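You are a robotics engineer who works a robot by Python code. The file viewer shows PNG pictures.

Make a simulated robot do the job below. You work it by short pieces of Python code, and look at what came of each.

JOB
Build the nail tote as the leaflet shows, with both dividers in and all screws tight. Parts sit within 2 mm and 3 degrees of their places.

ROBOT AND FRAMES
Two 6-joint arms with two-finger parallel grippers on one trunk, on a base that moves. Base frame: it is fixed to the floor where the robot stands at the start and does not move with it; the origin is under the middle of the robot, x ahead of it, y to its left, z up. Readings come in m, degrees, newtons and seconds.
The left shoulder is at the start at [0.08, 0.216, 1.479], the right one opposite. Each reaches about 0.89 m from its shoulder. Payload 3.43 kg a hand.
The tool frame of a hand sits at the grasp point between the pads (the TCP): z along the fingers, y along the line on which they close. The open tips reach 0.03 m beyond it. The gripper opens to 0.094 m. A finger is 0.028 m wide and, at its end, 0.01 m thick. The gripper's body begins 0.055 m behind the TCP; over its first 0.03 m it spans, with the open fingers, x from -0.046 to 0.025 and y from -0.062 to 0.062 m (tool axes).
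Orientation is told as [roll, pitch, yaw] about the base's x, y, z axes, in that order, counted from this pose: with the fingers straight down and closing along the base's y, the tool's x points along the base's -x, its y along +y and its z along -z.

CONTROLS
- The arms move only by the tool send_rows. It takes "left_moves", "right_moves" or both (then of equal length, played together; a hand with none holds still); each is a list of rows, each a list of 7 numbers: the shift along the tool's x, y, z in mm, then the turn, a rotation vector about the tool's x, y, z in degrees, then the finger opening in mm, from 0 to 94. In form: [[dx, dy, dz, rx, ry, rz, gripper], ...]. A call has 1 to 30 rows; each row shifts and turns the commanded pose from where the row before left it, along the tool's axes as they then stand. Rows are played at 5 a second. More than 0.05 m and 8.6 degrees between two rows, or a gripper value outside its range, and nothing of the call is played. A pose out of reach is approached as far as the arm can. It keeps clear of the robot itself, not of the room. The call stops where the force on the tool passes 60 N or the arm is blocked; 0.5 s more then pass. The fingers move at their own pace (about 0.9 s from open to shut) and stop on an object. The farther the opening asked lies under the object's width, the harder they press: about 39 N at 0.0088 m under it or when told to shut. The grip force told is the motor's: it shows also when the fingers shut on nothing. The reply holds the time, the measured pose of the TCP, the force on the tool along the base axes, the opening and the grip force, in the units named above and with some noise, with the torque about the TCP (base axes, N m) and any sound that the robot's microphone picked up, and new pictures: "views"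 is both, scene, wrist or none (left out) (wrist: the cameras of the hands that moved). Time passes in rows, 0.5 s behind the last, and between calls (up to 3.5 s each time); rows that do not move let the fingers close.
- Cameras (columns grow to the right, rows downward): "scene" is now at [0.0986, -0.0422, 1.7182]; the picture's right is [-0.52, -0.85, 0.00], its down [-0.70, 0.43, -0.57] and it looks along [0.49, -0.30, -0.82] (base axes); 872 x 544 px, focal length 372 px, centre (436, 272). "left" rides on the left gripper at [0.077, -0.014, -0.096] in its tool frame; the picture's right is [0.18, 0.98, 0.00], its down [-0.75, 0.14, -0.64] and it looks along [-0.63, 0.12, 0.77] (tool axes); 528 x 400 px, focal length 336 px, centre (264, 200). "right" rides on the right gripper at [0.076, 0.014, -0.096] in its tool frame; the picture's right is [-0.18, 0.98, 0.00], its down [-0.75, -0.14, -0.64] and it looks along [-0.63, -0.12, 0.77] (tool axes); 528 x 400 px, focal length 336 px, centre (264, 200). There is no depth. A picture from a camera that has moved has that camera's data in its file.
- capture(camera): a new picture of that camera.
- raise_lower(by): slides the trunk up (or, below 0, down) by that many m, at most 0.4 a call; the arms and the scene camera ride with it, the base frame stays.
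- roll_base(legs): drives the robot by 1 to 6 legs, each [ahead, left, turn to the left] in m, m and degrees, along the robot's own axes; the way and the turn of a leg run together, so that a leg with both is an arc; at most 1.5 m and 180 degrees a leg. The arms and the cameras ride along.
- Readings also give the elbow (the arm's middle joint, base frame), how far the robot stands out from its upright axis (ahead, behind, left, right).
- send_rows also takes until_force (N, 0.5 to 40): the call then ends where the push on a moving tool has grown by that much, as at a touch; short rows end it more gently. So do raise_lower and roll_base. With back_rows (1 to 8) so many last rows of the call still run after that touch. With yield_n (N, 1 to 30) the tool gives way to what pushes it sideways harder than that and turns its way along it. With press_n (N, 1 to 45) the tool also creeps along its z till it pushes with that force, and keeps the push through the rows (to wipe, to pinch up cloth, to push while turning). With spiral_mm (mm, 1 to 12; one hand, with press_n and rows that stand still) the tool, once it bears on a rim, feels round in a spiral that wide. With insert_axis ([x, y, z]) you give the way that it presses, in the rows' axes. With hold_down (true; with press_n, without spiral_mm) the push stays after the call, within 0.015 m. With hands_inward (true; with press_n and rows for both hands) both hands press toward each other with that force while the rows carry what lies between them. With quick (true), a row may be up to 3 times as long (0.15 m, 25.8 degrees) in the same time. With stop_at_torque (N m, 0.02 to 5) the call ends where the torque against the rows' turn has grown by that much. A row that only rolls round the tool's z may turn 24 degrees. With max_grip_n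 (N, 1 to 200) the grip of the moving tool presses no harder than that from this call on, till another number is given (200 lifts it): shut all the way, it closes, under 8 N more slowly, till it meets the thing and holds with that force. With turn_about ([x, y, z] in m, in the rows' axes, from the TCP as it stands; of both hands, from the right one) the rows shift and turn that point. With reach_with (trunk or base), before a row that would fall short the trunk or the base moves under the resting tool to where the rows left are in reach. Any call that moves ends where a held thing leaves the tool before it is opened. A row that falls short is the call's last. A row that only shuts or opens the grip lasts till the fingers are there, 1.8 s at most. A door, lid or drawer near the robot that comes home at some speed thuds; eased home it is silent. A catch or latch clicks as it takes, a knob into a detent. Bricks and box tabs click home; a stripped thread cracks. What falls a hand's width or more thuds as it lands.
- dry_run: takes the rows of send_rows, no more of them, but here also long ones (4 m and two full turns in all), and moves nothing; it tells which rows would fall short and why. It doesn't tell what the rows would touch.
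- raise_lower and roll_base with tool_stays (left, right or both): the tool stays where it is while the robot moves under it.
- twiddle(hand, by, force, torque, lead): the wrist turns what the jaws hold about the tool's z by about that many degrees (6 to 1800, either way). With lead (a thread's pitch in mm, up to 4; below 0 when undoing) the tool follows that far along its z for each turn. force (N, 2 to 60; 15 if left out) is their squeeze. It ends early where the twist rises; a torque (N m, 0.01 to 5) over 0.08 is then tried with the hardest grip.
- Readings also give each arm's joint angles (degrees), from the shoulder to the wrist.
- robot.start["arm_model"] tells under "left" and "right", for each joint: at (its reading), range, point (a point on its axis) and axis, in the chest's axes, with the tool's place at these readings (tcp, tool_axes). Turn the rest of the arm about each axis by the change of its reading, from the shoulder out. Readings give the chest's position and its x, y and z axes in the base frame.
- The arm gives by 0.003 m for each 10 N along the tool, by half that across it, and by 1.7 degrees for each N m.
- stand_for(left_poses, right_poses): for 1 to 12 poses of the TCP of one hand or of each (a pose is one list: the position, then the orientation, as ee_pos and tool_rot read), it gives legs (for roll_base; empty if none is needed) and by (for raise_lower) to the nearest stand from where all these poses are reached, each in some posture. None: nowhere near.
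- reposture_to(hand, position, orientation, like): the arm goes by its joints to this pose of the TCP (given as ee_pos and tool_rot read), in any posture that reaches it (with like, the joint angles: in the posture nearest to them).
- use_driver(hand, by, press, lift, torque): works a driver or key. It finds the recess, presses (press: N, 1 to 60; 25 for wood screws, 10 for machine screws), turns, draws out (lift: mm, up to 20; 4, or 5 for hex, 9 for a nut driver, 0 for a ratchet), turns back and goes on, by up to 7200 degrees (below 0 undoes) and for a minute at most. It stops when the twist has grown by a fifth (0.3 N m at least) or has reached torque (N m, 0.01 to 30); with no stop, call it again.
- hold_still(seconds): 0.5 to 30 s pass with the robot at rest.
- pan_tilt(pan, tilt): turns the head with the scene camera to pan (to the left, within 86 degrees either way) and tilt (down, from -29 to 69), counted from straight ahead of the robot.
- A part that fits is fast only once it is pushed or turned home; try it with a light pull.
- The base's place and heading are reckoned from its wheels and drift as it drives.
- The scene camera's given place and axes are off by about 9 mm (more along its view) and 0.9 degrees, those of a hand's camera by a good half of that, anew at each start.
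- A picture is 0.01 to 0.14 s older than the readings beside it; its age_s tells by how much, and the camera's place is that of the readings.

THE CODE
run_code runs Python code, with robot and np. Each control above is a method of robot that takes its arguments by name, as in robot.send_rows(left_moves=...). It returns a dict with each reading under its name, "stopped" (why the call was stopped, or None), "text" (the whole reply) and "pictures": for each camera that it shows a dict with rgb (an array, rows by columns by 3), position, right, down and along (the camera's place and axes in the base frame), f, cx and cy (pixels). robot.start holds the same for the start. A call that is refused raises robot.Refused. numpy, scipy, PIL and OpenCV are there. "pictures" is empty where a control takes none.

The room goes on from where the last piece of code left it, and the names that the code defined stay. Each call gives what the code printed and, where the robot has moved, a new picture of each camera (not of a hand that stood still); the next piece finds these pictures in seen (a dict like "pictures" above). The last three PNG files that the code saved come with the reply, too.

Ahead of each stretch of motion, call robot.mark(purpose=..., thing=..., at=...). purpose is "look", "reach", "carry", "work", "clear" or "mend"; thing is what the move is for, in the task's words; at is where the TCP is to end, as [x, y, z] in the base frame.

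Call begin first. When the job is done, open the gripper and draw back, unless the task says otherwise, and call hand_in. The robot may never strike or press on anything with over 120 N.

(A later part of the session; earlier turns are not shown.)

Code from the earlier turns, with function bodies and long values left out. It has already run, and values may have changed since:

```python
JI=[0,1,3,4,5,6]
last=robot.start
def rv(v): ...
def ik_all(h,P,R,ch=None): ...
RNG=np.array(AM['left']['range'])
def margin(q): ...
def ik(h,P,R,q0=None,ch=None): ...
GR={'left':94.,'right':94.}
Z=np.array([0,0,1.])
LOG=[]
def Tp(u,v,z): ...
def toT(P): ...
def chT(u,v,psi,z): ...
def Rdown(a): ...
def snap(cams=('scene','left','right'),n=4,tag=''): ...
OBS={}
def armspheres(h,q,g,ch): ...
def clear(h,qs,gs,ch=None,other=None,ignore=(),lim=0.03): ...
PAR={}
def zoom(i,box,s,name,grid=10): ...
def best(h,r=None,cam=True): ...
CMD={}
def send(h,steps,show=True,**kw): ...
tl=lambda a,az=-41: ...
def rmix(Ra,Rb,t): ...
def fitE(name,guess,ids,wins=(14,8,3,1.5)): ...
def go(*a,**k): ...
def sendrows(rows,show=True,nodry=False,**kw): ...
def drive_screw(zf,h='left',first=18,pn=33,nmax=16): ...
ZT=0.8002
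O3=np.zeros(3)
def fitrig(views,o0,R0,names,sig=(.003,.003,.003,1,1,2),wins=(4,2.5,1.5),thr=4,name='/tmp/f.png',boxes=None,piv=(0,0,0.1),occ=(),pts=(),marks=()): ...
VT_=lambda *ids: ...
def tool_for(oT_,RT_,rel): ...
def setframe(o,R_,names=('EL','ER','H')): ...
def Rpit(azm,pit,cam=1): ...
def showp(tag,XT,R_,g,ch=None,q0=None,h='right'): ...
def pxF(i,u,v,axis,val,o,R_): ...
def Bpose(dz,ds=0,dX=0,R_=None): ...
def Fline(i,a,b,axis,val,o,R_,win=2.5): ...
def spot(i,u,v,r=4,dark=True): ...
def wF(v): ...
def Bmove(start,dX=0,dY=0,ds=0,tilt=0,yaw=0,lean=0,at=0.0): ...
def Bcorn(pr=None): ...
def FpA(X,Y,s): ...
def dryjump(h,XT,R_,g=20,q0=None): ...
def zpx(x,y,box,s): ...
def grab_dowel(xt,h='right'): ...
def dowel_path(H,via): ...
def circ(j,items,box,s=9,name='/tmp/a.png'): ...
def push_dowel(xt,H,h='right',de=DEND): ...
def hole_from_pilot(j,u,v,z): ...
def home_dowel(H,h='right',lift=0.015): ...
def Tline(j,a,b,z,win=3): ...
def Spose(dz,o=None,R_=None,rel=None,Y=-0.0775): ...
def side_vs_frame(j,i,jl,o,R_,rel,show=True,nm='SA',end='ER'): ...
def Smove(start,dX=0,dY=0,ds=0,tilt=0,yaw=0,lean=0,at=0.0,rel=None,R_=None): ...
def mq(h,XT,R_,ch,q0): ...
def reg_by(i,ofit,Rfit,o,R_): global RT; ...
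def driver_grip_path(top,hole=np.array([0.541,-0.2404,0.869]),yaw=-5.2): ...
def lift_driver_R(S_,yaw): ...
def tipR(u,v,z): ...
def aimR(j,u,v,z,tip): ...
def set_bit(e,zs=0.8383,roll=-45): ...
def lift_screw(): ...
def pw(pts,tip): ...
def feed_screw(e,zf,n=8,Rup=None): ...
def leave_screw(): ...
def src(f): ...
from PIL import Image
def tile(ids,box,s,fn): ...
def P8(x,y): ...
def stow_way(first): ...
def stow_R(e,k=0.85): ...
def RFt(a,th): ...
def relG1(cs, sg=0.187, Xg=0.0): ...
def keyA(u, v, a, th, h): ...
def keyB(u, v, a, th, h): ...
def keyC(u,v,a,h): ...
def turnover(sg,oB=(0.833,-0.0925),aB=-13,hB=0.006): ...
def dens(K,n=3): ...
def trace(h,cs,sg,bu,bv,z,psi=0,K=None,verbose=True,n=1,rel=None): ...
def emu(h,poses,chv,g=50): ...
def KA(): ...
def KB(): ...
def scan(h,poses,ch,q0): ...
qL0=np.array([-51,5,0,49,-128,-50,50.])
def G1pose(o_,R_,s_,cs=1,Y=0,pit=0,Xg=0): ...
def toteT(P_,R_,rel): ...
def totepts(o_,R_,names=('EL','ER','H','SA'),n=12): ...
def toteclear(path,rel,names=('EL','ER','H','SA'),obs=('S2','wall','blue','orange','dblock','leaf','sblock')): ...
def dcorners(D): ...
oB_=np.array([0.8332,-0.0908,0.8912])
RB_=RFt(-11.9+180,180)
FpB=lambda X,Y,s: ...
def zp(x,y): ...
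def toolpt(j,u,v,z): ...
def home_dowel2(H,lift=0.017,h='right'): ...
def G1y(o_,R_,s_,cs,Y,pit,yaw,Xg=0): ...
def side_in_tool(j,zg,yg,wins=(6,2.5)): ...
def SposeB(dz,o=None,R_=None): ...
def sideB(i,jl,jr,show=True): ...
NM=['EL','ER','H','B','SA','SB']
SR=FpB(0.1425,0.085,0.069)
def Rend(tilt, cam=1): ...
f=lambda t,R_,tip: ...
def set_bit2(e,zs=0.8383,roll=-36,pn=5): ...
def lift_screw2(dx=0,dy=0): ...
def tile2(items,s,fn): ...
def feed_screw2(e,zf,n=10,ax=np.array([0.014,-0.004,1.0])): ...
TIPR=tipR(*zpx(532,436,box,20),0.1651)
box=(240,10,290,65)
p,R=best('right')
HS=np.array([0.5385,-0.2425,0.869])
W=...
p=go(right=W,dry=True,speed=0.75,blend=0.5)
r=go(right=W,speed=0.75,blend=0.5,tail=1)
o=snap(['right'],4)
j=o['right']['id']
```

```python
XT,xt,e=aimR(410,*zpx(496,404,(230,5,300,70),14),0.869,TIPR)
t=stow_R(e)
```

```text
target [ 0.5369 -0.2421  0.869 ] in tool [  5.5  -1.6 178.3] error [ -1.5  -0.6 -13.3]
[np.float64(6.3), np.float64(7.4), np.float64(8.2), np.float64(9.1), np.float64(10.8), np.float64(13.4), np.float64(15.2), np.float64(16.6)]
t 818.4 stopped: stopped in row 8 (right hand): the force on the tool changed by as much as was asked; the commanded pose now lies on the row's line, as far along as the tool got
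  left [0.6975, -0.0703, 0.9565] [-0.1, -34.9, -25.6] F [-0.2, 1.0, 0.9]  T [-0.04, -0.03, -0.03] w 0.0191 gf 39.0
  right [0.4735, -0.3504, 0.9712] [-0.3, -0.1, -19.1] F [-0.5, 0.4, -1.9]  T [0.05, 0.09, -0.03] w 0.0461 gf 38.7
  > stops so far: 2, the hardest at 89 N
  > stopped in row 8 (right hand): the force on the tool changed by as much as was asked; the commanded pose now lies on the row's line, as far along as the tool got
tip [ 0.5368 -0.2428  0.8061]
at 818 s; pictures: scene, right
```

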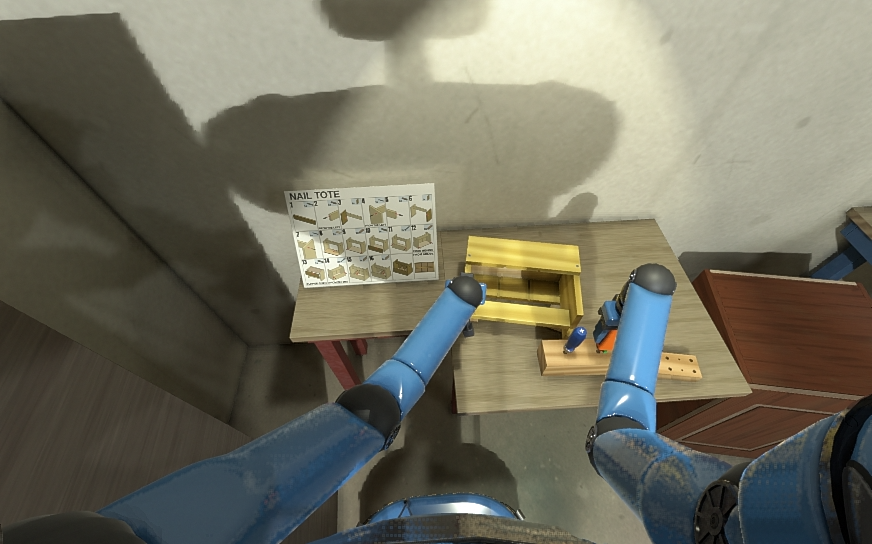

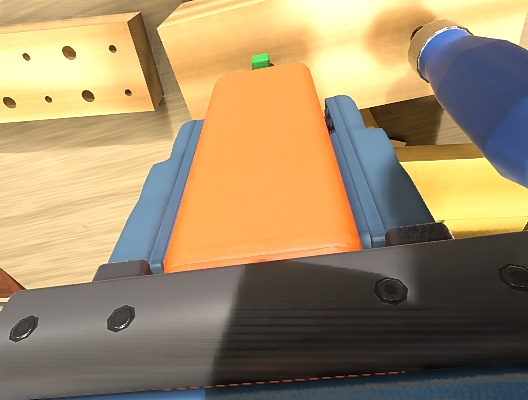

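```python
OBS['orange']=([0.538,-0.2425,0.95],[0.023,0.023,0.076],-5)
B4=np.array([0.175,-0.03,1.42]); B5=np.array([0.23,-0.35,1.42]); ch4=chT(B4[0],B4[1],0,B4[2]); ch5=chT(B5[0],B5[1],0,B5[2])
oT_=np.array([0.865,-0.44,ZT]); RT_=RFt(180,90); print(RT_.round(2))
pB=(oB_+RB_@[0,-0.085,0])[:2]; aB=-11.9; fB=np.array([np.cos(np.radians(aB)),np.sin(np.radians(aB))])
def KUp():
    K=[keyB(*(pB+fB*du),aB+180+da,th,h) for th,du,h,da in ((180,0,0.006,0),(171,0,0.0045,0),(162,0,0.003,0),(150,0,0.002,0),(135,0,0.003,0),(122,-0.003,0.010,0),(112,-0.028,0.022,2),(101,-0.07,0.028,6))]
    K.append(keyC(0.808,-0.115,180,0.03)); return K
TU=[tool_for(o_,R_,relG1(-1)) for o_,R_ in dens(KUp(),2)]
print('up',scan('left',TU,ch4,qL0))
pre=[G1y(oB_,RB_,0.252,-1,0.028,16,-5),G1y(oB_,RB_,0.238,-1,0.003,2,-5),G1y(oB_,RB_,0.187,-1,0,0,0)]
print('pre',scan('left',pre,ch4,qL0),[ik('left',*x,qL0,ch4).round(0)[JI].tolist() for x in pre+TU[1:4]])
print('set down',scan('left',[tool_for(oT_+[0,0,d],RT_,relG1(-1)) for d in (0.03,0,0.08)],ch5,np.array([-30,40,0,50,0,-95,-60.])))
# divider frame: a along its length (far end +), b normal, c up (top edge +)
def relB(Yt=-0.036,dep=0.020,phi=67):
    c,s=np.cos(np.radians(phi)),np.sin(np.radians(phi)); z_=np.array([c,0,-s]); x_=np.array([-s,0,-c]); Rt_=np.column_stack([x_,np.cross(z_,x_),z_])
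    tcp=np.array([Yt,0,0.032-dep])-z_*0.029; return (Rt_.T@(-tcp),Rt_.T)
def relA(Ya=0.035,cam=1,side=1):   # side=+1: the hand is on the +b (left) face; cam=+1: camera toward the far end
    z_=np.array([0,-side,0.]); x_=np.array([cam,0,0.]); Rt_=np.column_stack([x_,np.cross(z_,x_),z_]); tcp=np.array([Ya,0,0])-z_*0.0265; return (Rt_.T@(-tcp),Rt_.T)
def Rdiv(a,roll,nose=0): return rv([0,0,a])@rv([0,nose,0])@rv([90-roll,0,0])   # roll 0: flat with +b up; 90: upright
print(Rdiv(0,0).round(2),Rdiv(0,90).round(2))
setframe(oT_,RT_,NM)
for cam in (1,-1):
    for nm in ('DsR','DsL'):
        D=PAR[nm]; P_,R_=tool_for(np.array([D[0],D[1],ZT+0.003]),Rdiv(D[2],0),relA(cam=cam)); q=showp('pick %s cam %d'%(nm,cam),toT(P_),R_,80,ch5,np.array([0,30,0,60,0,-85,0.]),'left')
    for roll in (45,60):
        cH=np.array([0.78,-0.15,1.02]); RH=Rdiv(0,roll)
        P_,R_=tool_for(cH,RH,relA(cam=cam)); qa=showp(' hand A roll %d'%roll,toT(P_),R_,64,ch5,q,'left')
        P_,R_=tool_for(cH,RH,relB()); qb=showp(' hand B',toT(P_),R_,30,ch5,np.array([-20,20,0,90,0,-80,0.]))
        print('  arms',clear('left',[qa],[64],ch5,other=[(qb,30)],lim=0.06).get('arm'))
for X in (0.045,-0.045):
    for Y,s_ in ((-0.10,0.135),(0,0.125),(0,0.05)):
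        P_,R_=tool_for(oT_+np.array([Y,X,s_]),Rdiv(0,90),relB()); showp('insert %.3f %.2f %.3f'%(X,Y,s_),toT(P_),R_,8,ch5,qb)
setframe(oB_,RB_,NM)
```

```text
[[-0.  1.  0.]
 [-1. -0. -0.]
 [ 0. -0.  1.]]
up (17, 42)
pre (41, 71) [[-49.0, -20.0, 100.0, -76.0, -32.0, -7.0], [-48.0, -14.0, 81.0, -120.0, -37.0, 37.0], [-45.0, -5.0, 71.0, -122.0, -40.0, 40.0], [-44.0, -7.0, 78.0, -110.0, -35.0, 26.0], [-43.0, -7.0, 85.0, -94.0, -31.0, 10.0], [-42.0, -7.0, 90.0, -76.0, -30.0, -8.0]]
set down (12, 32)
[[ 1.  0.  0.]
 [ 0.  0. -1.]
 [ 0.  1.  0.]] [[1. 0. 0.]
 [0. 1. 0.]
 [0. 0. 1.]]
pick DsR cam 1 (array([-12.,  14.,  75.,   0., -89., 164.]), 8, {'table': (-0.001, 'finger', 0), 'blue': (-0.004, 'fore', 0), 'orange': (-0.009, 'fore', 0), 'f_ER': (0.016, 'cam', 0), 'f_SA': (0.04, 'cam', 0)})
pick DsL cam 1 (array([ 20.,  31.,  48.,   0., -79., 147.]), 25, {'table': (-0.001, 'finger', 0), 'ext': (0.025, 'finger', 0), 'leaf': (0.037, 'body', 0)})
 hand A roll 45 (array([  16.,   30.,   77.,   48., -114., -179.]), -7, {})
 hand B (array([-37.,  14., 101.,  18., -69.,  47.]), 46, {})
  arms (0.048, 'finger-finger', 0)
 hand A roll 60 (array([  20.,   31.,   67.,   61., -111.,  177.]), -5, {})
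 hand B (array([-41.,  21.,  99.,   5., -82.,  49.]), 33, {})
  arms (0.048, 'finger-finger', 0)
pick DsR cam -1 (array([-12.,  14.,  75.,   0., -89., -16.]), 26, {'table': (-0.001, 'finger', 0), 'blue': (-0.004, 'fore', 0), 'orange': (-0.009, 'fore', 0), 'f_ER': (0.034, 'body', 0), 'f_SA': (0.022, 'body', 0)})
pick DsL cam -1 (array([ 20.,  31.,  48.,   0., -79., -33.]), 36, {'table': (-0.001, 'finger', 0), 'ext': (0.025, 'finger', 0), 'leaf': (0.036, 'body', 0)})
 hand A roll 45 (array([  16.,   30.,   77.,   48., -114.,    1.]), 1, {})
 hand B (array([-37.,  14., 101.,  18., -69.,  47.]), 46, {})
  arms (0.048, 'finger-finger', 0)
 hand A roll 60 (array([  20.,   31.,   67.,   61., -111.,   -3.]), 4, {})
 hand B (array([-41.,  21.,  99.,   5., -82.,  49.]), 33, {})
  arms (0.048, 'finger-finger', 0)
insert 0.045 -0.10 0.135 (array([-28.,   5., 110., -10., -94.,  25.]), 21, {})
insert 0.045 0.00 0.125 (array([-22.,  18.,  90.,  -8., -87.,  21.]), 28, {'f_ER': (0.031, 'body', 0), 'f_H': (0.021, 'finger', 0)})
insert 0.045 0.00 0.050 (array([-22.,  17.,  78.,  -9., -74.,  23.]), 41, {'f_ER': (0.027, 'body', 0), 'f_H': (0.022, 'body', 0), 'f_B': (0.039, 'finger', 0), 'f_SA': (0.008, 'fingerb', 0)})
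insert -0.045 -0.10 0.135 (array([-14.,  -0., 116.,  -5., -93.,  12.]), 22, {})
insert -0.045 0.00 0.125 (array([-11.,  14.,  96.,  -4., -87.,  10.]), 28, {'f_EL': (0.032, 'body', 0), 'f_H': (0.021, 'finger', 0)})
insert -0.045 0.00 0.050 (array([-11.,  13.,  84.,  -4., -75.,  11.]), 40, {'f_EL': (0.027, 'body', 0), 'f_H': (0.022, 'body', 0), 'f_B': (0.039, 'finger', 0), 'f_SA': (0.008, 'fingerb', 0)})
at 818 s; pictures: none, as the robot has not moved
```

```python
s=snap(('scene','left','right'),3)
for c,fn in (('scene','/tmp/a.png'),('left','/tmp/b.png'),('right','/tmp/c.png')):
    a=np.clip(s[c]['mean'],0,255).astype(np.uint8); Image.fromarray(a).resize((int(a.shape[1]*1.6),int(a.shape[0]*1.6)),Image.BICUBIC).save(fn)
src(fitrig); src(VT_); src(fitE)
print(GR, toT(best('left')[0]), toT(best('right')[0]), last['left_joint angles'], last['right_joint angles'])
```

```text
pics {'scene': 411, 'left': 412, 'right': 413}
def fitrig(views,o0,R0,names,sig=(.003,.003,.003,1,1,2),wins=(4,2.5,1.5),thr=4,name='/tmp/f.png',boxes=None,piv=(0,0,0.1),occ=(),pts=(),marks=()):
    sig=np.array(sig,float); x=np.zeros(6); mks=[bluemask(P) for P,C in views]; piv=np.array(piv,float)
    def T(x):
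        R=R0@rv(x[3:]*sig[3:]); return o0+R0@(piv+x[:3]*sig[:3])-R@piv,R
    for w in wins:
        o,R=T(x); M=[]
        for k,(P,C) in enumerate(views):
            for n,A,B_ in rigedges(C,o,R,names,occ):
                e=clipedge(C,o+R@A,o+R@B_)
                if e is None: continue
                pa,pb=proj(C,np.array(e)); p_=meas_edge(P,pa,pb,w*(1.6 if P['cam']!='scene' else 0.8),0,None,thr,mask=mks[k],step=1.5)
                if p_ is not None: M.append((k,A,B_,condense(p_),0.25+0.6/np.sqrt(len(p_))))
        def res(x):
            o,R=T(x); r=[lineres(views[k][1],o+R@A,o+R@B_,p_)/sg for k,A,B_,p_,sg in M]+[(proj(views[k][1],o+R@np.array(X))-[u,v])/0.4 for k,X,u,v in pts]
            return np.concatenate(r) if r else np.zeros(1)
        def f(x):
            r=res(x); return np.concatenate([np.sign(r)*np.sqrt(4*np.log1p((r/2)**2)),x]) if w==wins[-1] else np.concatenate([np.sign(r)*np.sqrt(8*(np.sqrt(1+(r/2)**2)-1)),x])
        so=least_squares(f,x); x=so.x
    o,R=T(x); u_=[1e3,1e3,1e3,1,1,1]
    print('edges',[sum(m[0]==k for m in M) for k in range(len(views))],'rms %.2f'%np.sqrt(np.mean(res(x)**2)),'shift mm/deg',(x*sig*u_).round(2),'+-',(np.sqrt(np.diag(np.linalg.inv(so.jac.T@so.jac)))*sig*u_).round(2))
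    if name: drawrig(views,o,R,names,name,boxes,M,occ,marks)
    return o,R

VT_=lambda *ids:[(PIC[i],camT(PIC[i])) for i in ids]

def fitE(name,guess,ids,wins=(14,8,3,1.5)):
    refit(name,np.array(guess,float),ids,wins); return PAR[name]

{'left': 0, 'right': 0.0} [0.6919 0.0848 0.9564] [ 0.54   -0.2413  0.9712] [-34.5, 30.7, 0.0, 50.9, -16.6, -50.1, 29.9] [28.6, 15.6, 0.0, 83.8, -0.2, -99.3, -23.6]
at 818 s; pictures: a.png, b.png, c.png
```

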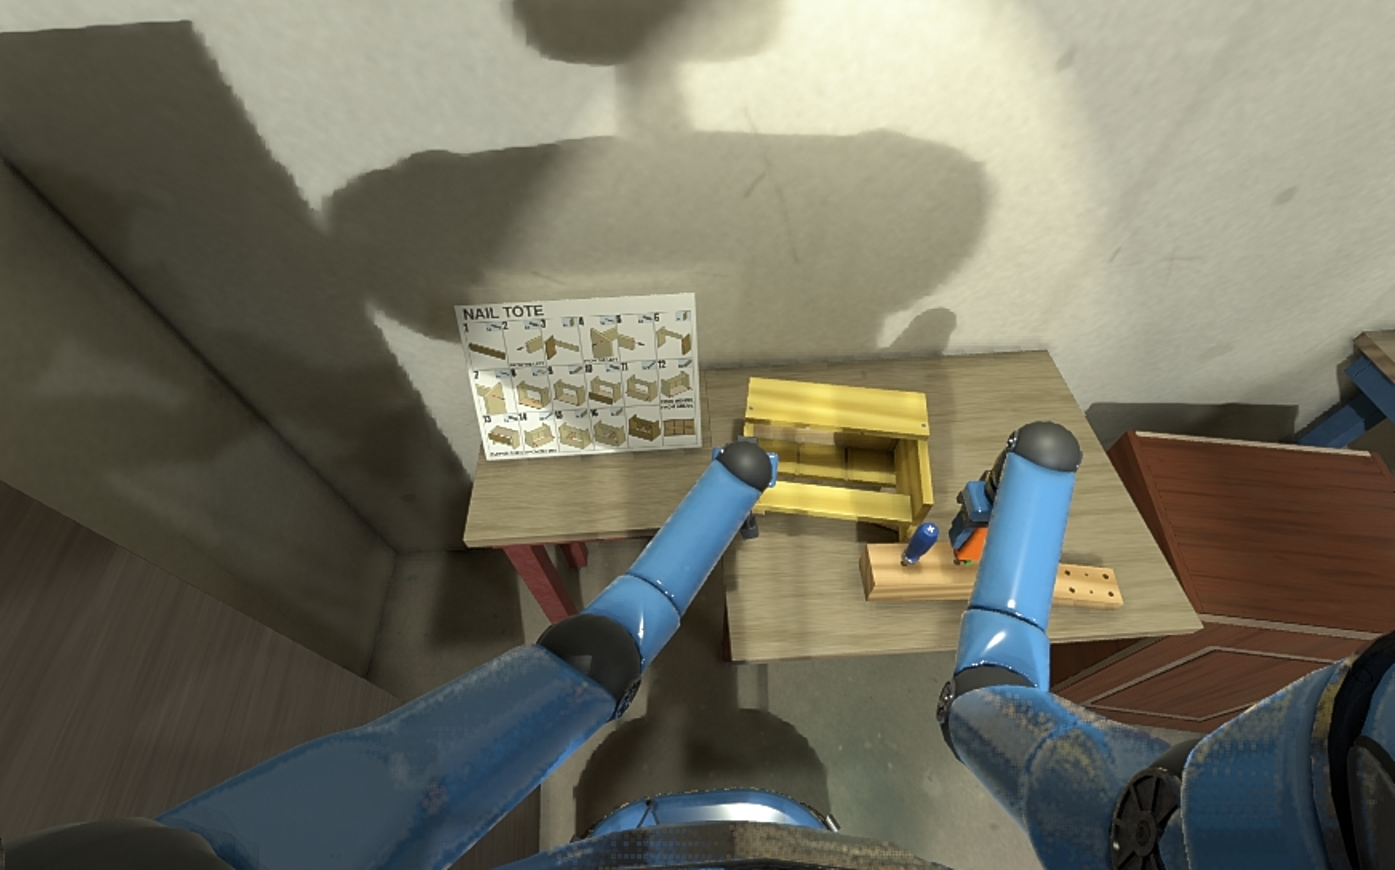

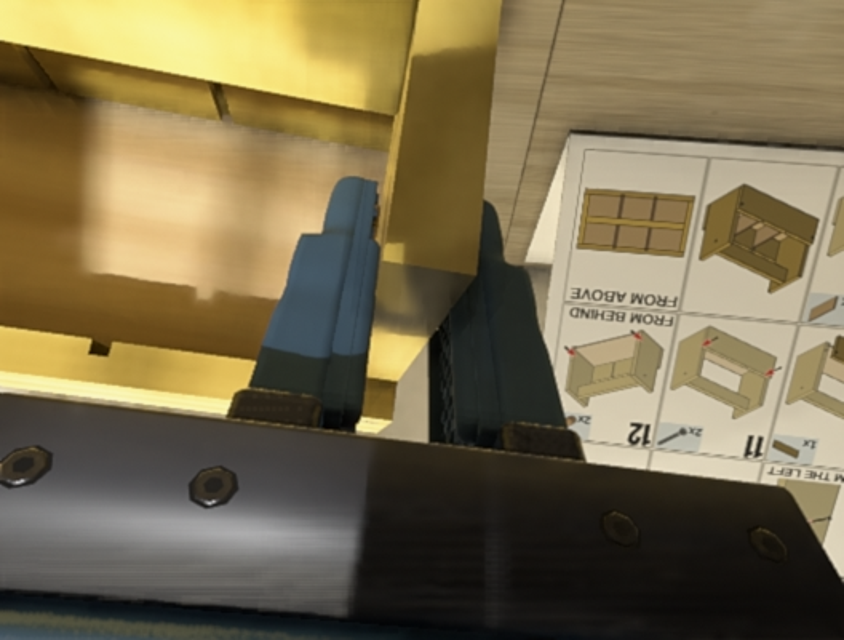

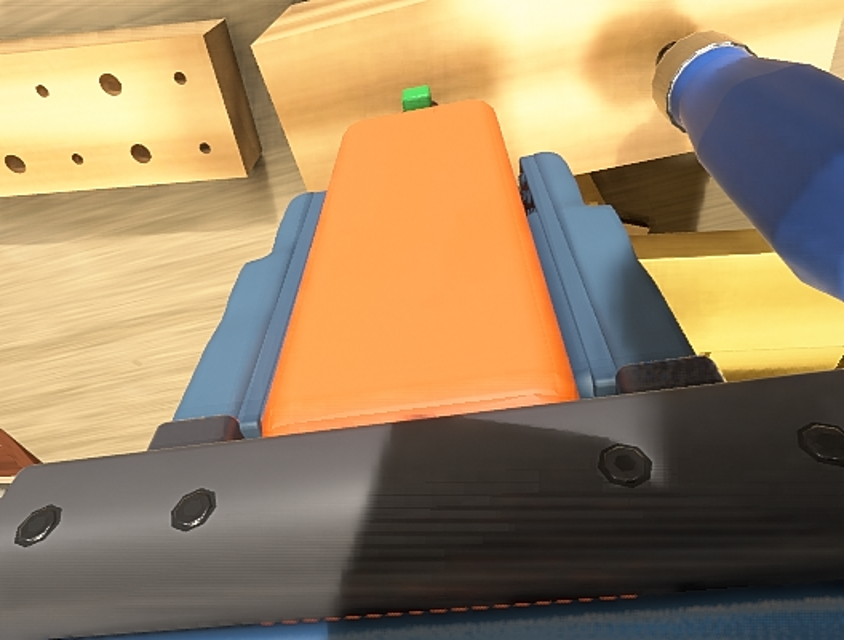

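```python
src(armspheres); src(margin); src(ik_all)
print(RNG, JI, qL0)
import time
t0=time.time(); ch=chT(0.23,-0.35,0,1.42); P_,R_=tool_for(np.array([0.7085,-0.2068,ZT+0.003]),Rdiv(-28,0),relA(0.035,-1)); print(toT(P_)); print(ik('left',P_,R_,qL0,ch)); print(time.time()-t0)
```

```text
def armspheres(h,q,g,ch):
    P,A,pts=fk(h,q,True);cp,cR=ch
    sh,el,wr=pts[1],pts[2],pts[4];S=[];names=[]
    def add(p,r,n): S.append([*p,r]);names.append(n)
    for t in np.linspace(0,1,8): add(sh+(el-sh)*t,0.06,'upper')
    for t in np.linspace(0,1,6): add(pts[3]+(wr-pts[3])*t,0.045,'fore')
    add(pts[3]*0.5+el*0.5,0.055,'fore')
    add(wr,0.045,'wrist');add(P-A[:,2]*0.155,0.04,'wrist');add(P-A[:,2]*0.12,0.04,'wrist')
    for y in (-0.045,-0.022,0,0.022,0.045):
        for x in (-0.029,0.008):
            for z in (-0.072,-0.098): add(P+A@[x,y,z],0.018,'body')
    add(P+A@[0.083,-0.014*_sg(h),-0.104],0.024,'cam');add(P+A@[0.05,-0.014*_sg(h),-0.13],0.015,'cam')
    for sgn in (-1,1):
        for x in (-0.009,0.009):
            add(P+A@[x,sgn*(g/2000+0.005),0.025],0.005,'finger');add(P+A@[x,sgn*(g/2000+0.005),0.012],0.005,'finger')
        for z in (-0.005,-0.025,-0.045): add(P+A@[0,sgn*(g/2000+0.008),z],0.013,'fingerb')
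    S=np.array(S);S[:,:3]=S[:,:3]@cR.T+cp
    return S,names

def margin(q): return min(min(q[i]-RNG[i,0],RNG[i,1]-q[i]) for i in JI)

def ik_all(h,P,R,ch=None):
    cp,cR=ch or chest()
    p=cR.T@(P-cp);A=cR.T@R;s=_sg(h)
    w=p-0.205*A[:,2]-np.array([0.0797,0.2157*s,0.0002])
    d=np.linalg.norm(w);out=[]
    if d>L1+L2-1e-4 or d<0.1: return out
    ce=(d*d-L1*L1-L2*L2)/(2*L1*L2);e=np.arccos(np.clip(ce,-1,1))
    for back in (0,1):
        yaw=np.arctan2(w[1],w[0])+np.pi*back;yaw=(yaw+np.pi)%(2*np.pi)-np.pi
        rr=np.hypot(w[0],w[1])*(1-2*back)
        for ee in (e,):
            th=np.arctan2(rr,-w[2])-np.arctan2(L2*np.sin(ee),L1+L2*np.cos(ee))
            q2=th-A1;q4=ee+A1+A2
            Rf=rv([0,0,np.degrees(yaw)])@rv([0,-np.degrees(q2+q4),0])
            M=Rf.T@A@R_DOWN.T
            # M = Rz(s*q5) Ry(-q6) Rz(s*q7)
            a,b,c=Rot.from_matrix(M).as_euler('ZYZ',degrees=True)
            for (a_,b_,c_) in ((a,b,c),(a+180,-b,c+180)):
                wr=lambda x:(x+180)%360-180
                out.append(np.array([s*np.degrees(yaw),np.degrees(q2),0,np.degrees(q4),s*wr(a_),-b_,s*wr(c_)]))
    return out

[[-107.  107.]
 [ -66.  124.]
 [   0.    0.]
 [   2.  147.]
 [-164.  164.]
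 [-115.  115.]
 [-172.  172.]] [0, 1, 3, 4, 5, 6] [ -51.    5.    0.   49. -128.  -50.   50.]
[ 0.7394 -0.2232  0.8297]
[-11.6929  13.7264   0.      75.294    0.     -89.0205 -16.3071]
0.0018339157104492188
at 818 s; pictures: none, as the robot has not moved
```

```python
OBS_now=dict(OBS)
def usefuture(o_): setframe(np.array(o_),RFt(180,90),NM)
def pickpose(D,Ya=0.035,cam=-1,flip=0): return tool_for(np.array([D[0],D[1],ZT+0.003]),Rdiv(D[2]+180*flip,0),relA(Ya,cam))
usefuture(oT_)
for bu,bv,ps,z in [(0.23,-0.35,0,1.42),(0.23,-0.30,0,1.42),(0.23,-0.25,0,1.42),(0.23,-0.20,0,1.42),(0.23,-0.35,0,1.50),(0.23,-0.25,0,1.50),(0.2,-0.25,0,1.46)]:
    ch=chT(bu,bv,ps,z); print('base',bu,bv,ps,z)
    for nm in ('DsR','DsL'):
        P_,R_=pickpose(PAR[nm]); q=ik('left',P_,R_,qL0,ch)
        print('  ',nm,None if q is None else (q.round(0)[JI],round(margin(q)),clear('left',[q],[80],ch,lim=0.04,ignore=('table',))))
OBS.clear(); OBS.update(OBS_now)
```

```text
base 0.23 -0.35 0 1.42
   DsR (array([-12.,  14.,  75.,   0., -89., -16.]), 26, {'blue': (-0.004, 'fore', 0), 'orange': (-0.009, 'fore', 0), 'f_ER': (0.034, 'body', 0), 'f_SA': (0.022, 'body', 0)})
   DsL (array([ 20.,  31.,  48.,   0., -79., -33.]), 36, {'ext': (0.025, 'finger', 0), 'leaf': (0.036, 'body', 0)})
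base 0.23 -0.3 0 1.42
   DsR (array([-18.,  16.,  72.,   0., -88., -10.]), 27, {'blue': (-0.001, 'fore', 0), 'orange': (0.01, 'fore', 0), 'f_ER': (0.034, 'body', 0), 'f_SA': (0.022, 'body', 0)})
   DsL (array([ 15.,  27.,  54.,   0., -82., -28.]), 33, {'ext': (0.025, 'finger', 0), 'leaf': (0.036, 'body', 0)})
base 0.23 -0.25 0 1.42
   DsR (array([-24.,  19.,  67.,   0., -87.,  -4.]), 28, {'blue': (0.005, 'fore', 0), 'orange': (0.028, 'fore', 0), 'f_ER': (0.034, 'body', 0), 'f_SA': (0.022, 'body', 0)})
   DsL (array([ 10.,  25.,  58.,   0., -83., -22.]), 32, {'ext': (0.025, 'finger', 0), 'leaf': (0.036, 'body', 0)})
base 0.23 -0.2 0 1.42
   DsR (array([-29.,  24.,  61.,   0., -84.,   1.]), 31, {'blue': (0.016, 'fore', 0), 'f_ER': (0.034, 'body', 0), 'f_SA': (0.022, 'body', 0)})
   DsL (array([  4.,  24.,  60.,   0., -84., -17.]), 31, {'ext': (0.025, 'finger', 0), 'leaf': (0.036, 'body', 0)})
base 0.23 -0.35 0 1.5
   DsR (array([-12.,  18.,  54.,   0., -72., -16.]), 43, {'orange': (0.026, 'fore', 0), 'f_ER': (0.034, 'body', 0), 'f_SA': (0.022, 'body', 0)})
   DsL None
base 0.23 -0.25 0 1.5
   DsR (array([-24.,  26.,  42.,   0., -68.,  -4.]), 40, {'f_ER': (0.034, 'body', 0), 'f_SA': (0.022, 'body', 0)})
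   DsL (array([ 10.,  37.,  21.,   0., -58., -22.]), 19, {'ext': (0.025, 'finger', 0), 'leaf': (0.036, 'body', 0)})
base 0.2 -0.25 0 1.46
   DsR (array([-22.,  28.,  46.,   0., -74.,  -6.]), 41, {'f_ER': (0.034, 'body', 0), 'f_SA': (0.022, 'body', 0)})
   DsL (array([  9.,  38.,  27.,   0., -66., -22.]), 25, {'ext': (0.025, 'finger', 0), 'leaf': (0.036, 'body', 0)})
at 818 s; pictures: none, as the robot has not moved
```

```python
usefuture(oT_)
qR0=np.array(last['right_joint angles'])
def mg2(q): return min(min(q[i]-RNG[i,0],RNG[i,1]-q[i]) for i in JI)
def handsearch(ch,top=8,zs=(0.92,0.96,1.0,1.04)):
    res=[]
    qLp=ik('left',*pickpose(PAR['DsR']),qL0,ch); qRi=ik('right',*tool_for(oT_+[-0.10,0,0.135],Rdiv(0,90),relB()),qR0,ch)
    for u in (0.70,0.74,0.78,0.82,0.86):
      for v in (-0.05,-0.10,-0.15,-0.20,-0.25):
        for z in zs:
          for a in (-30,-15,0,15):
            for roll in (30,45,60,75,90):
              for nose in (-20,0,20):
                c=np.array([u,v,z]); Rd=Rdiv(a,roll,nose)
                qa=ik('left',*tool_for(c,Rd,relA(0.035,-1)),qLp,ch)
                if qa is None or mg2(qa)<12: continue
                qb=ik('right',*tool_for(c,Rd,relB()),qRi,ch)
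                if qb is None or mg2(qb)<12: continue
                res.append((min(mg2(qa),mg2(qb)),u,v,z,a,roll,nose,qa,qb,np.abs(qa-qLp).max(),np.abs(qb-qRi).max()))
    res.sort(key=lambda r:-r[0]); n=0; print(len(res),'qLp',qLp.round(0)[JI],'qRi',qRi.round(0)[JI])
    for r in res:
        ca=clear('left',[r[7]],[64],ch,other=[(r[8],30)],lim=0.03); cb=clear('right',[r[8]],[30],ch,lim=0.03)
        ca.pop('arm',None) if ('arm' in ca and ca['arm'][0]>0.004) else None
        if ca or cb: continue
        print(np.round(r[:7],2),r[7].round(0)[JI],r[8].round(0)[JI],round(r[9]),round(r[10])); n+=1
        if n>=top: break
t0=time.time(); handsearch(chT(0.23,-0.28,0,1.47),12); print(time.time()-t0)
OBS.clear(); OBS.update(OBS_now)
```

```text
2038 qLp [-20.  20.  57.   0. -77.  -8.] qRi [-10.  -3. 110.  -4. -84.   9.]
[ 48.89   0.74  -0.25   0.92  15.    60.   -20.  ] [  1.   4.  80.  62. -65. -16.] [-17. -10.  98.  36. -48. -11.] 62 40
[ 47.25   0.78  -0.2    0.92  15.    45.   -20.  ] [  2.   8.  83.  43. -68.  -4.] [-15.   2.  80.  59. -49. -26.] 43 63
[ 44.37   0.78  -0.25   0.92  15.    75.   -20.  ] [  5.  17.  52.  82. -71. -38.] [-25.  -4.  97.   9. -48.   7.] 82 36
[ 43.86   0.74  -0.2    0.92  15.    30.   -20.  ] [ -5.   2.  97.  23. -71.  13.] [-11.   0.  73.  79. -58. -40.] 39 83
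[ 42.79   0.78  -0.25   0.96  15.    75.   -20.  ] [  5.  14.  65.  79. -72. -28.] [-25.  -4. 104.   8. -55.   8.] 79 29
[ 42.53   0.78  -0.15   0.92  15.    45.   -20.  ] [  9.   9.  82.  45. -72. -10.] [-23.   4.  77.  57. -42. -21.] 45 60
[ 41.92   0.78  -0.2    0.96  15.    45.   -20.  ] [  2.   8.  90.  42. -73.   1.] [-15.   0.  89.  54. -53. -18.] 42 58
[ 41.24   0.74  -0.25   0.96  15.    60.   -20.  ] [  1.   3.  89.  59. -69.  -9.] [-17. -10. 106.  33. -53.  -6.] 59 36
[40.34  0.74 -0.25  0.92 15.   60.    0.  ] [  2.  11.  70.  61. -75.  -2.] [-17.  -1.  99.  28. -73.   6.] 61 32
[ 40.26   0.78  -0.25   1.    15.    60.   -20.  ] [  1.   9.  88.  57. -72.  -4.] [-15.  -4. 107.  32. -61.  -4.] 57 35
[ 40.1    0.74  -0.25   1.    15.    45.   -20.  ] [ -5.   2. 104.  37. -75.  12.] [ -8.  -8. 105.  53. -63. -16.] 47 57
[ 40.     0.7   -0.25   0.92   0.    30.   -20.  ] [-11.   1.  98.  27. -75.   4.] [-12. -15.  88.  82. -43. -38.] 41 86
1.8119964599609375
at 818 s; pictures: none, as the robot has not moved
```

```python
usefuture(oT_)
for bu,bv,ps,z in [(0.235,-0.32,0,1.48),(0.235,-0.32,0,1.47),(0.235,-0.31,0,1.47),(0.235,-0.30,-8,1.47),(0.235,-0.30,-8,1.49),(0.235,-0.28,-12,1.49)]:
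    ch=chT(bu,bv,ps,z); print('base',bu,bv,ps,z)
    for nm in ('DsR','DsL'):
        P_,R_=pickpose(PAR[nm]); q=ik('left',P_,R_,qL0,ch)
        print('  ',nm,None if q is None else (q.round(0)[JI],round(margin(q)),clear('left',[q],[80],ch,lim=0.04,ignore=('table','ext','f_ER','f_SA','leaf'))))
    for zz in (1.39,):
        ch2=chT(bu,bv,ps,zz); q=ik('left',*tool_for(oT_,RFt(180,90),relG1(-1)),qL0,ch2); print('   set-down',zz,None if q is None else (q.round(0)[JI],round(margin(q)),clear('left',[q],[18],ch2,lim=0.04,ignore=('f_H',))))
    for X in (0.045,-0.045):
        print('   ins',X,[ (lambda q:None if q is None else (round(margin(q)),clear('right',[q],[6],ch,lim=0.012)))(ik('right',*tool_for(oT_+[Y,X,s],Rdiv(0,90),relB()),qR0,ch)) for Y,s in ((-0.10,0.135),(0,0.125),(0,0.05))])
OBS.clear(); OBS.update(OBS_now)
print(last['text'])
```

```text
base 0.235 -0.32 0 1.48
   DsR (array([-16.,  17.,  60.,   0., -77., -12.]), 38, {'blue': (0.034, 'fore', 0), 'orange': (0.022, 'fore', 0)})
   DsL (array([ 17.,  36.,  29.,   0., -64., -30.]), 27, {})
   set-down 1.39 (array([ -31.,   58.,   32., -180.,   90.,  121.]), -16, {})
   ins 0.045 [(31, {}), (38, {}), (52, {'f_SA': (0.008, 'fingerb', 0)})]
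   ins -0.045 [(33, {}), (38, {}), (51, {'f_SA': (0.008, 'fingerb', 0)})]
base 0.235 -0.32 0 1.47
   DsR (array([-16.,  16.,  63.,   0., -79., -12.]), 36, {'blue': (0.027, 'fore', 0), 'orange': (0.017, 'fore', 0)})
   DsL (array([ 17.,  33.,  35.,   0., -68., -30.]), 33, {})
   set-down 1.39 (array([ -31.,   58.,   32., -180.,   90.,  121.]), -16, {})
   ins 0.045 [(30, {}), (36, {}), (50, {'f_SA': (0.008, 'fingerb', 0)})]
   ins -0.045 [(31, {}), (36, {}), (49, {'f_SA': (0.008, 'fingerb', 0)})]
base 0.235 -0.31 0 1.47
   DsR (array([-17.,  17.,  62.,   0., -79., -11.]), 36, {'blue': (0.028, 'fore', 0), 'orange': (0.021, 'fore', 0)})
   DsL (array([ 16.,  32.,  37.,   0., -69., -29.]), 35, {})
   set-down 1.39 (array([ -32.,   61.,   26., -180.,   87.,  122.]), -16, {})
   ins 0.045 [(30, {}), (36, {}), (50, {'f_SA': (0.008, 'fingerb', 0)})]
   ins -0.045 [(31, {}), (36, {}), (49, {'f_SA': (0.008, 'fingerb', 0)})]
base 0.235 -0.3 -8 1.47
   DsR (array([-10.,  11.,  69.,   0., -81., -10.]), 34, {'blue': (0.022, 'fore', 0), 'orange': (0.018, 'fore', 0)})
   DsL (array([ 26.,  25.,  50.,   0., -74., -31.]), 41, {})
   set-down 1.39 (array([ -25.,   51.,   46., -180.,   97.,  123.]), -16, {})
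   ins 0.045 [(31, {}), (38, {}), (52, {'f_SA': (0.008, 'fingerb', 0)})]
   ins -0.045 [(31, {}), (38, {}), (51, {'f_SA': (0.008, 'fingerb', 0)})]
base 0.235 -0.3 -8 1.49
   DsR (array([-10.,  13.,  64.,   0., -77., -10.]), 38, {'blue': (0.034, 'fore', 0), 'orange': (0.026, 'fore', 0)})
   DsL (array([ 26.,  27.,  42.,   0., -69., -31.]), 40, {})
   set-down 1.39 (array([ -25.,   51.,   46., -180.,   97.,  123.]), -16, {})
   ins 0.045 [(34, {}), (42, {}), (56, {'f_SA': (0.008, 'fingerb', 0)})]
   ins -0.045 [(35, {}), (41, {}), (56, {'f_SA': (0.008, 'fingerb', 0)})]
base 0.235 -0.28 -12 1.49
   DsR (array([ -8.,  11.,  66.,   0., -77.,  -8.]), 38, {'blue': (0.033, 'fore', 0), 'orange': (0.03, 'fore', 0)})
   DsL (array([ 29.,  23.,  49.,   0., -72., -30.]), 43, {})
   set-down 1.39 (array([ -23.,   49.,   49., -180.,   98.,  125.]), -16, {})
   ins 0.045 [(35, {}), (43, {}), (54, {'f_SA': (0.008, 'fingerb', 0)})]
   ins -0.045 [(35, {}), (42, {}), (57, {'f_SA': (0.008, 'fingerb', 0)})]
t: 818.4
left_ee_pos: [0.6975, -0.0703, 0.9565]
left_tool_rot: [-0.1, -34.9, -25.6]
left_force: [-0.2, 1.0, 0.9]
left_wrist_torque: [-0.04, -0.03, -0.03]
left_grip_width: 0.0191
left_grip_force: 39.0
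left_joint angles: [-34.5, 30.7, 0.0, 50.9, -16.6, -50.1, 29.9]
left_elbow: [0.3902, 0.2136, 1.2093]
right_ee_pos: [0.4735, -0.3504, 0.9712]
right_tool_rot: [-0.3, -0.1, -19.1]
right_force: [-0.5, 0.4, -1.9]
right_wrist_torque: [0.05, 0.09, -0.03]
right_grip_width: 0.0461
right_grip_force: 38.7
right_joint angles: [28.6, 15.6, 0.0, 83.8, -0.2, -99.3, -23.6]
right_elbow: [0.2375, -0.1339, 1.1614]
right joints allow a turn about the tool's z of: [190.0, -140.0]
trunk travel left (down, up): [-0.832, 0.008]
robot x, y, heading: [0.1148, 0.1825, -14.0]
stands out: [0.659, 0.396, 0.38, 0.484]
chest position: [0.1132, 0.1854, 1.5]
chest axes: [[0.9702, -0.2424, 0.0], [0.2424, 0.9702, 0.0], [0.0, 0.0, 1.0]]
head pan, tilt: [-4.0, 54.0]
stops so far: 2, the hardest at 89 N
stopped in row 8 (right hand): the force on the tool changed by as much as was asked; the commanded pose now lies on the row's line, as far along as the tool got
at 818 s; pictures: none, as the robot has not moved
```

```python
def KUp():
    K=[keyB(*(pB+fB*du),aB+180+da,th,h) for th,du,h,da in ((180,0,0.006,0),(171,0,0.0045,0),(162,0,0.003,0),(150,0,0.002,0),(135,0,0.003,0),(122,-0.003,0.010,0),(112,-0.028,0.022,2),(101,-0.06,0.028,6))]
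    K.append(keyC(0.832,-0.075,180,0.03)); return K
B5=np.array([0.22,-0.29,-10,1.42]); oT_=np.array([0.86,-0.445,ZT]); RT_=RFt(170,90)
ch4=chT(0.175,-0.03,0,1.42)
app=[G1y(oB_,RB_,0.252,-1,0.028,16,-5),G1y(oB_,RB_,0.238,-1,0.003,2,-5),G1y(oB_,RB_,0.187,-1,0,0,0)]
pre=(Tp(0.605,-0.02,0.945),Rpit(-14,35,1))
q=np.array(last['left_joint angles'])
seq=[pre]+app
seqd=[seq[0]]
for a,b in zip(seq[:-1],seq[1:]):
    for t in (0.25,0.5,0.75,1): seqd.append((a[0]+(b[0]-a[0])*t,rmix(a[1],b[1],t)))
for P_,R_ in seqd:
    q=ik('left',P_,R_,q,ch4); print(toT(P_).round(3),q.round(0)[JI],round(margin(q)),clear('left',[q],[50],ch4,lim=0.02))
for o_,R_ in dens(KUp(),2):
    P_,Rr=tool_for(o_,R_,relG1(-1)); q=ik('left',P_,Rr,q,ch4); print(toT(P_).round(3),None if q is None else (q.round(0)[JI],round(margin(q)),clear('left',[q],[18],ch4,lim=0.02,ignore=[k for k in OBS if k.startswith('f_')])))
ch5=chT(*B5); q=ik('left',*tool_for(oT_,RT_,relG1(-1)),q,ch5); print(q.round(0)[JI])
toteclear([tool_for(o_,R_,relG1(-1))+(0,) for o_,R_ in dens(KUp(),1)],relG1(-1),NM)
```

```text
[ 0.605 -0.02   0.945] [-41. -17. 114. -30. -49. -53.] 33 {}
[ 0.6   -0.025  0.939] [-43. -18. 111. -38. -43. -45.] 36 {'f_H': (0.02, 'finger', 0)}
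[ 0.596 -0.029  0.932] [-45. -19. 108. -48. -38. -35.] 39 {'f_H': (0.02, 'finger', 0)}
[ 0.591 -0.034  0.926] [-47. -20. 104. -61. -34. -22.] 43 {}
[ 0.587 -0.039  0.919] [-49. -20. 100. -76. -32.  -7.] 46 {}
[ 0.59  -0.04   0.913] [-49. -19.  96. -87. -32.   5.] 47 {'f_H': (0.015, 'finger', 0)}
[ 0.593 -0.04   0.907] [-49. -17.  91. -99. -32.  16.] 49 {'f_H': (0.012, 'finger', 0)}
[ 0.597 -0.041  0.9  ] [ -49.  -16.   86. -110.  -34.   27.] 50 {'f_H': (0.012, 'finger', 0)}
[ 0.6   -0.042  0.894] [ -48.  -14.   81. -120.  -37.   37.] 44 {'f_H': (0.014, 'finger', 0)}
[ 0.613 -0.044  0.893] [ -47.  -12.   79. -121.  -38.   38.] 43 {'f_H': (0.015, 'finger', 0)}
[ 0.625 -0.047  0.893] [ -47.  -10.   76. -121.  -38.   38.] 43 {'f_H': (0.011, 'fingerb', 0)}
[ 0.638 -0.05   0.892] [ -46.   -8.   74. -122.  -39.   39.] 42 {'f_H': (0.011, 'fingerb', 0)}
[ 0.65  -0.052  0.891] [ -45.   -5.   71. -122.  -40.   40.] 42 {'dblock': (0.019, 'body', 0), 'f_H': (0.011, 'fingerb', 0)}
[ 0.65  -0.052  0.891] (array([ -45.,   -5.,   71., -122.,  -40.,   40.]), 42, {'dblock': (0.019, 'body', 0)})
[ 0.657 -0.054  0.905] (array([ -44.,   -7.,   78., -110.,  -35.,   26.]), 54, {'dblock': (0.019, 'body', 0)})
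[ 0.665 -0.055  0.918] (array([-43.,  -7.,  85., -94., -31.,  10.]), 59, {})
[ 0.675 -0.057  0.93 ] (array([-42.,  -7.,  90., -76., -30.,  -8.]), 57, {})
[ 0.685 -0.06   0.942] (array([-41.,  -6.,  93., -59., -32., -26.]), 54, {})
[ 0.7   -0.063  0.956] (array([-39.,  -3.,  97., -42., -38., -43.]), 50, {})
[ 0.716 -0.066  0.969] (array([-37.,   0.,  99., -31., -46., -55.]), 48, {})
[ 0.738 -0.071  0.983] (array([-35.,   6.,  98., -22., -56., -63.]), 49, {})
[ 0.763 -0.076  0.996] (array([-32.,  13.,  95., -16., -66., -69.]), 49, {})
[ 0.782 -0.08   1.006] (array([-31.,  20.,  90., -12., -73., -72.]), 42, {})
[ 0.804 -0.085  1.014] (array([-29.,  27.,  83.,  -9., -79., -73.]), 36, {})
[ 0.809 -0.086  1.021] (array([-29.,  31.,  80.,  -8., -85., -73.]), 30, {})
[ 0.814 -0.087  1.027] (array([-28.,  35.,  75.,  -7., -89., -73.]), 26, {})
[ 0.818 -0.085  1.029] (array([-27.,  39.,  69.,  -5., -92., -71.]), 23, {})
[ 0.822 -0.083  1.028] (array([-27.,  43.,  62.,  -4., -95., -70.]), 20, {})
[ 0.827 -0.08   1.023] (array([-26.,  48.,  53.,  -2., -96., -68.]), 19, {})
[ 0.832 -0.075  1.017] (array([-24.,  54.,  40.,   0., -94., -66.]), 21, {})
[-24.  54.  34.   0. -88. -66.]
pitch 180 az -192 low 6.0 {'blue': 40, 'orange': 43, 'dblock': 15}
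pitch 171 az -192 low 4.5 {'blue': 45, 'orange': 48, 'dblock': 20}
pitch 162 az -192 low 3.0 {'dblock': 32}
pitch 150 az -192 low 2.0 {}
pitch 135 az -192 low 3.0 {}
pitch 122 az -192 low 10.0 {'wall': 43}
pitch 112 az -190 low 22.0 {}
pitch 101 az -186 low 28.0 {}
pitch 90 az -180 low 30.0 {}
at 818 s; pictures: none, as the robot has not moved
```

```python
pR,RRc=best('right'); pL,RLc=best('left')
robot.mark(purpose='clear',thing='electric driver and end board',at=[float(x) for x in pR])
r=sendrows({'left':[[0,0,0,0,0,0,44]],'right':[[0,0,0,0,0,0,64]]})
CMD.clear()
pR,RRc=best('right'); pL,RLc=best('left'); cT=toT(last['chest position']); print(toT(pR),toT(pL),cT)
pRT=toT(pR)
WR=[(pR+Z*0.045,Rdown(-5),64),(Tp(pRT[0]-0.009,pRT[1]+0.004,1.075),tl(10,-28)@Rdown(-5),64),(Tp(cT[0]+0.38,cT[1]-0.38,1.125),tl(20,0)@Rdown(0),34)]
WL=[(pL-RLc[:,2]*0.055,RLc,44),(Tp(0.605-(0.175-cT[0]),-0.02-(-0.03-cT[1]),1.025),Rpit(-14,35,1),50)]
p=go(left=WL,right=WR,blend=0.45,dry=True)
```

```text
t 819.1 stopped: None
  left [0.698, -0.0707, 0.9549] [0.0, -34.9, -25.7] F [-1.4, -0.4, 0.2] [0.22, 0.03, 0.36] T [0.0, -0.02, -0.01] w 0.0435 gf 0.0
  right [0.474, -0.3531, 0.9705] [-0.2, -0.1, -19.1] F [-0.3, -0.4, 0.1] [-0.44, 0.58, -0.59] T [0.02, -0.02, 0.01] w 0.0643 gf 0.2
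  > stops so far: 2, the hardest at 89 N
[ 0.5413 -0.2428  0.9709] [0.6925 0.0844 0.9559] [0.0645 0.1937 1.5   ]
left rows 16 min margin 33.4 max step 12.9 end [-41. -17.   0. 114. -30. -49. -53.]
right rows 16 min margin 0.9 max step 4.2 end [  35.   -3.    0.  134.   13. -114.  -28.]
  near: {'f_ER': (0.014, 'finger', 0)}
  near: {'blue': (0.018, 'fingerb', 1), 'orange': (0.003, 'fingerb', 3)}
every row is in reach
at 819 s; pictures: scene, right, left
```

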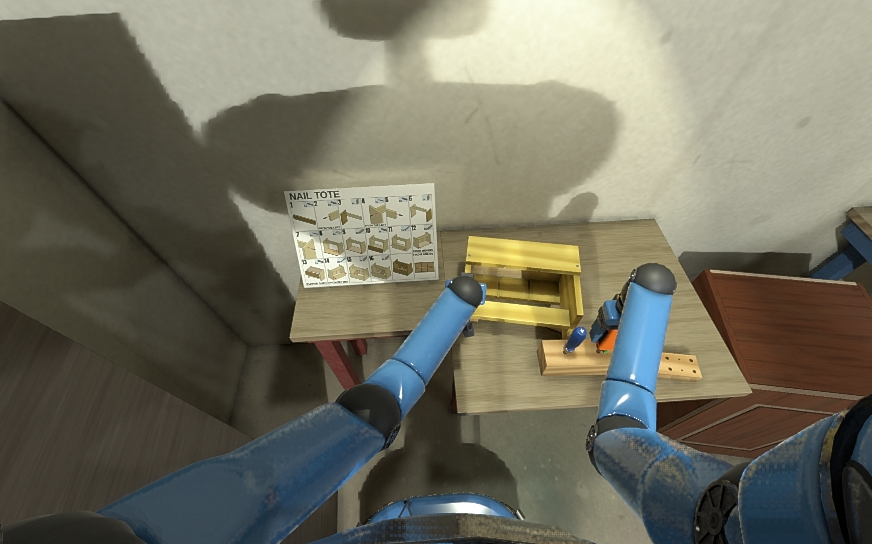

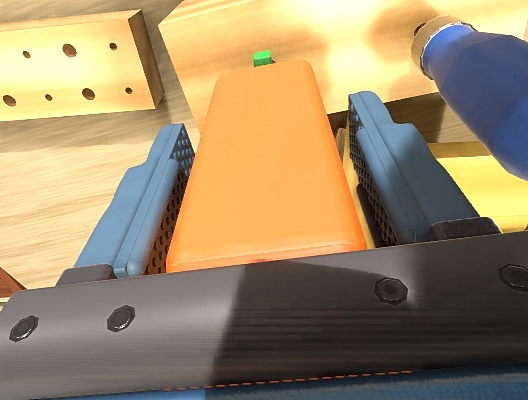

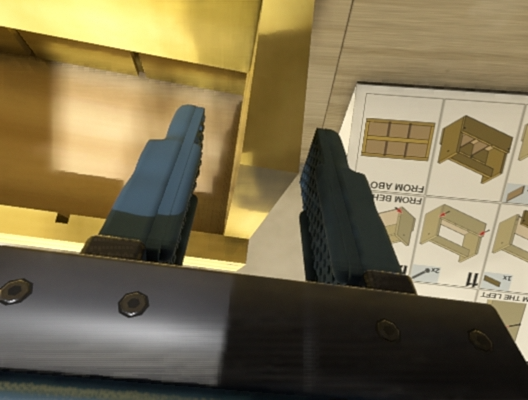

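```python
WR=[(pR+Z*0.05,Rdown(-5),64),(Tp(pRT[0]-0.009,pRT[1]+0.004,1.08),tl(12,-28)@Rdown(-5),64),(Tp(cT[0]+0.40,cT[1]-0.39,1.12),tl(32,-15)@Rdown(-10),34)]
p=go(left=WL,right=WR,blend=0.45,dry=True)
qRp=ik('right',WR[-1][0],WR[-1][1],qR0); qLp=ik('left',WL[-1][0],WL[-1][1],np.array(last['left_joint angles']))
print(qRp.round(0),qLp.round(0))
for t in np.linspace(0,1,6):
    ch=chT(cT[0]+(0.175-cT[0])*t,cT[1]+(-0.03-cT[1])*t,0,1.5); print(round(t,1),clear('right',[qRp],[34],ch,lim=0.06),clear('left',[qLp],[50],ch,lim=0.04))
print(clear('right',[qRp],[34],ch4,lim=0.06),clear('left',[qLp],[50],ch4,lim=0.04))
for t in np.linspace(0,1,4):
    ch=chT(0.175+0.045*t,-0.03-0.26*t,-10*t,1.42); print(clear('right',[qRp],[34],ch,lim=0.06))
```

```text
left rows 16 min margin 33.4 max step 12.9 end [-41. -17.   0. 114. -30. -49. -53.]
right rows 16 min margin 6.8 max step 4.4 end [ 34.  -9.   0. 135.  10. -95. -20.]
  near: {'f_ER': (0.014, 'finger', 0)}
  near: {'blue': (0.018, 'fingerb', 1), 'orange': (0.004, 'fingerb', 2)}
every row is in reach
[ 34.  -9.   0. 135.  10. -95. -20.] [-41. -17.   0. 114. -30. -49. -53.]
0.0 {} {}
0.2 {} {}
0.4 {} {}
0.6 {} {}
0.8 {} {}
1.0 {} {}
{} {'f_H': (0.02, 'finger', 0)}
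{}
{}
{}
{}
at 819 s; pictures: scene
```

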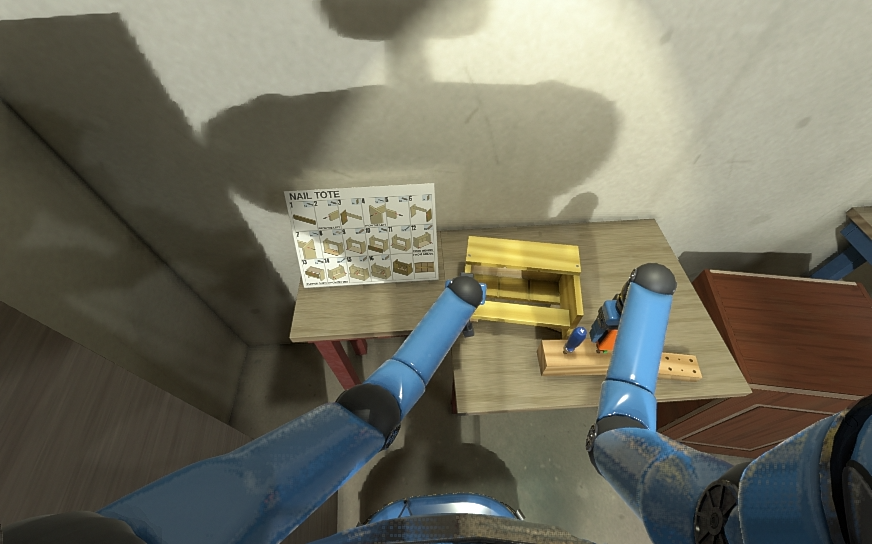

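```python
robot.mark(purpose='clear',thing='electric driver and end board',at=[float(x) for x in WR[-1][0]])
r=go(left=WL,right=WR,blend=0.45)
```

```text
left rows 16 min margin 33.4 max step 12.9 end [-41. -17.   0. 114. -30. -49. -53.]
right rows 16 min margin 6.8 max step 4.4 end [ 34.  -9.   0. 135.  10. -95. -20.]
  near: {'f_ER': (0.014, 'finger', 0)}
  near: {'blue': (0.018, 'fingerb', 1), 'orange': (0.004, 'fingerb', 2)}
t 823.6 stopped: None
  left [0.5333, 0.0926, 1.0245] [54.9, 0.0, -117.8] F [0.9, 0.6, -0.3]  T [0.02, -0.01, -0.03] w 0.0499 gf 0.0
  right [0.409, -0.288, 1.1219] [-3.2, -32.0, -22.6] F [-0.4, 0.4, 0.4]  T [0.01, -0.03, -0.01] w 0.0341 gf 0.0
  > stops so far: 2, the hardest at 89 N
   left T [0.4941 0.2034 1.0246] err mm [-0.4 -0.2 -0.4] deg 0.14
   right T [ 0.4635 -0.1955  1.1212] err mm [-0.7  1.   1.2] deg 0.29
at 824 s; pictures: scene, right, left
```

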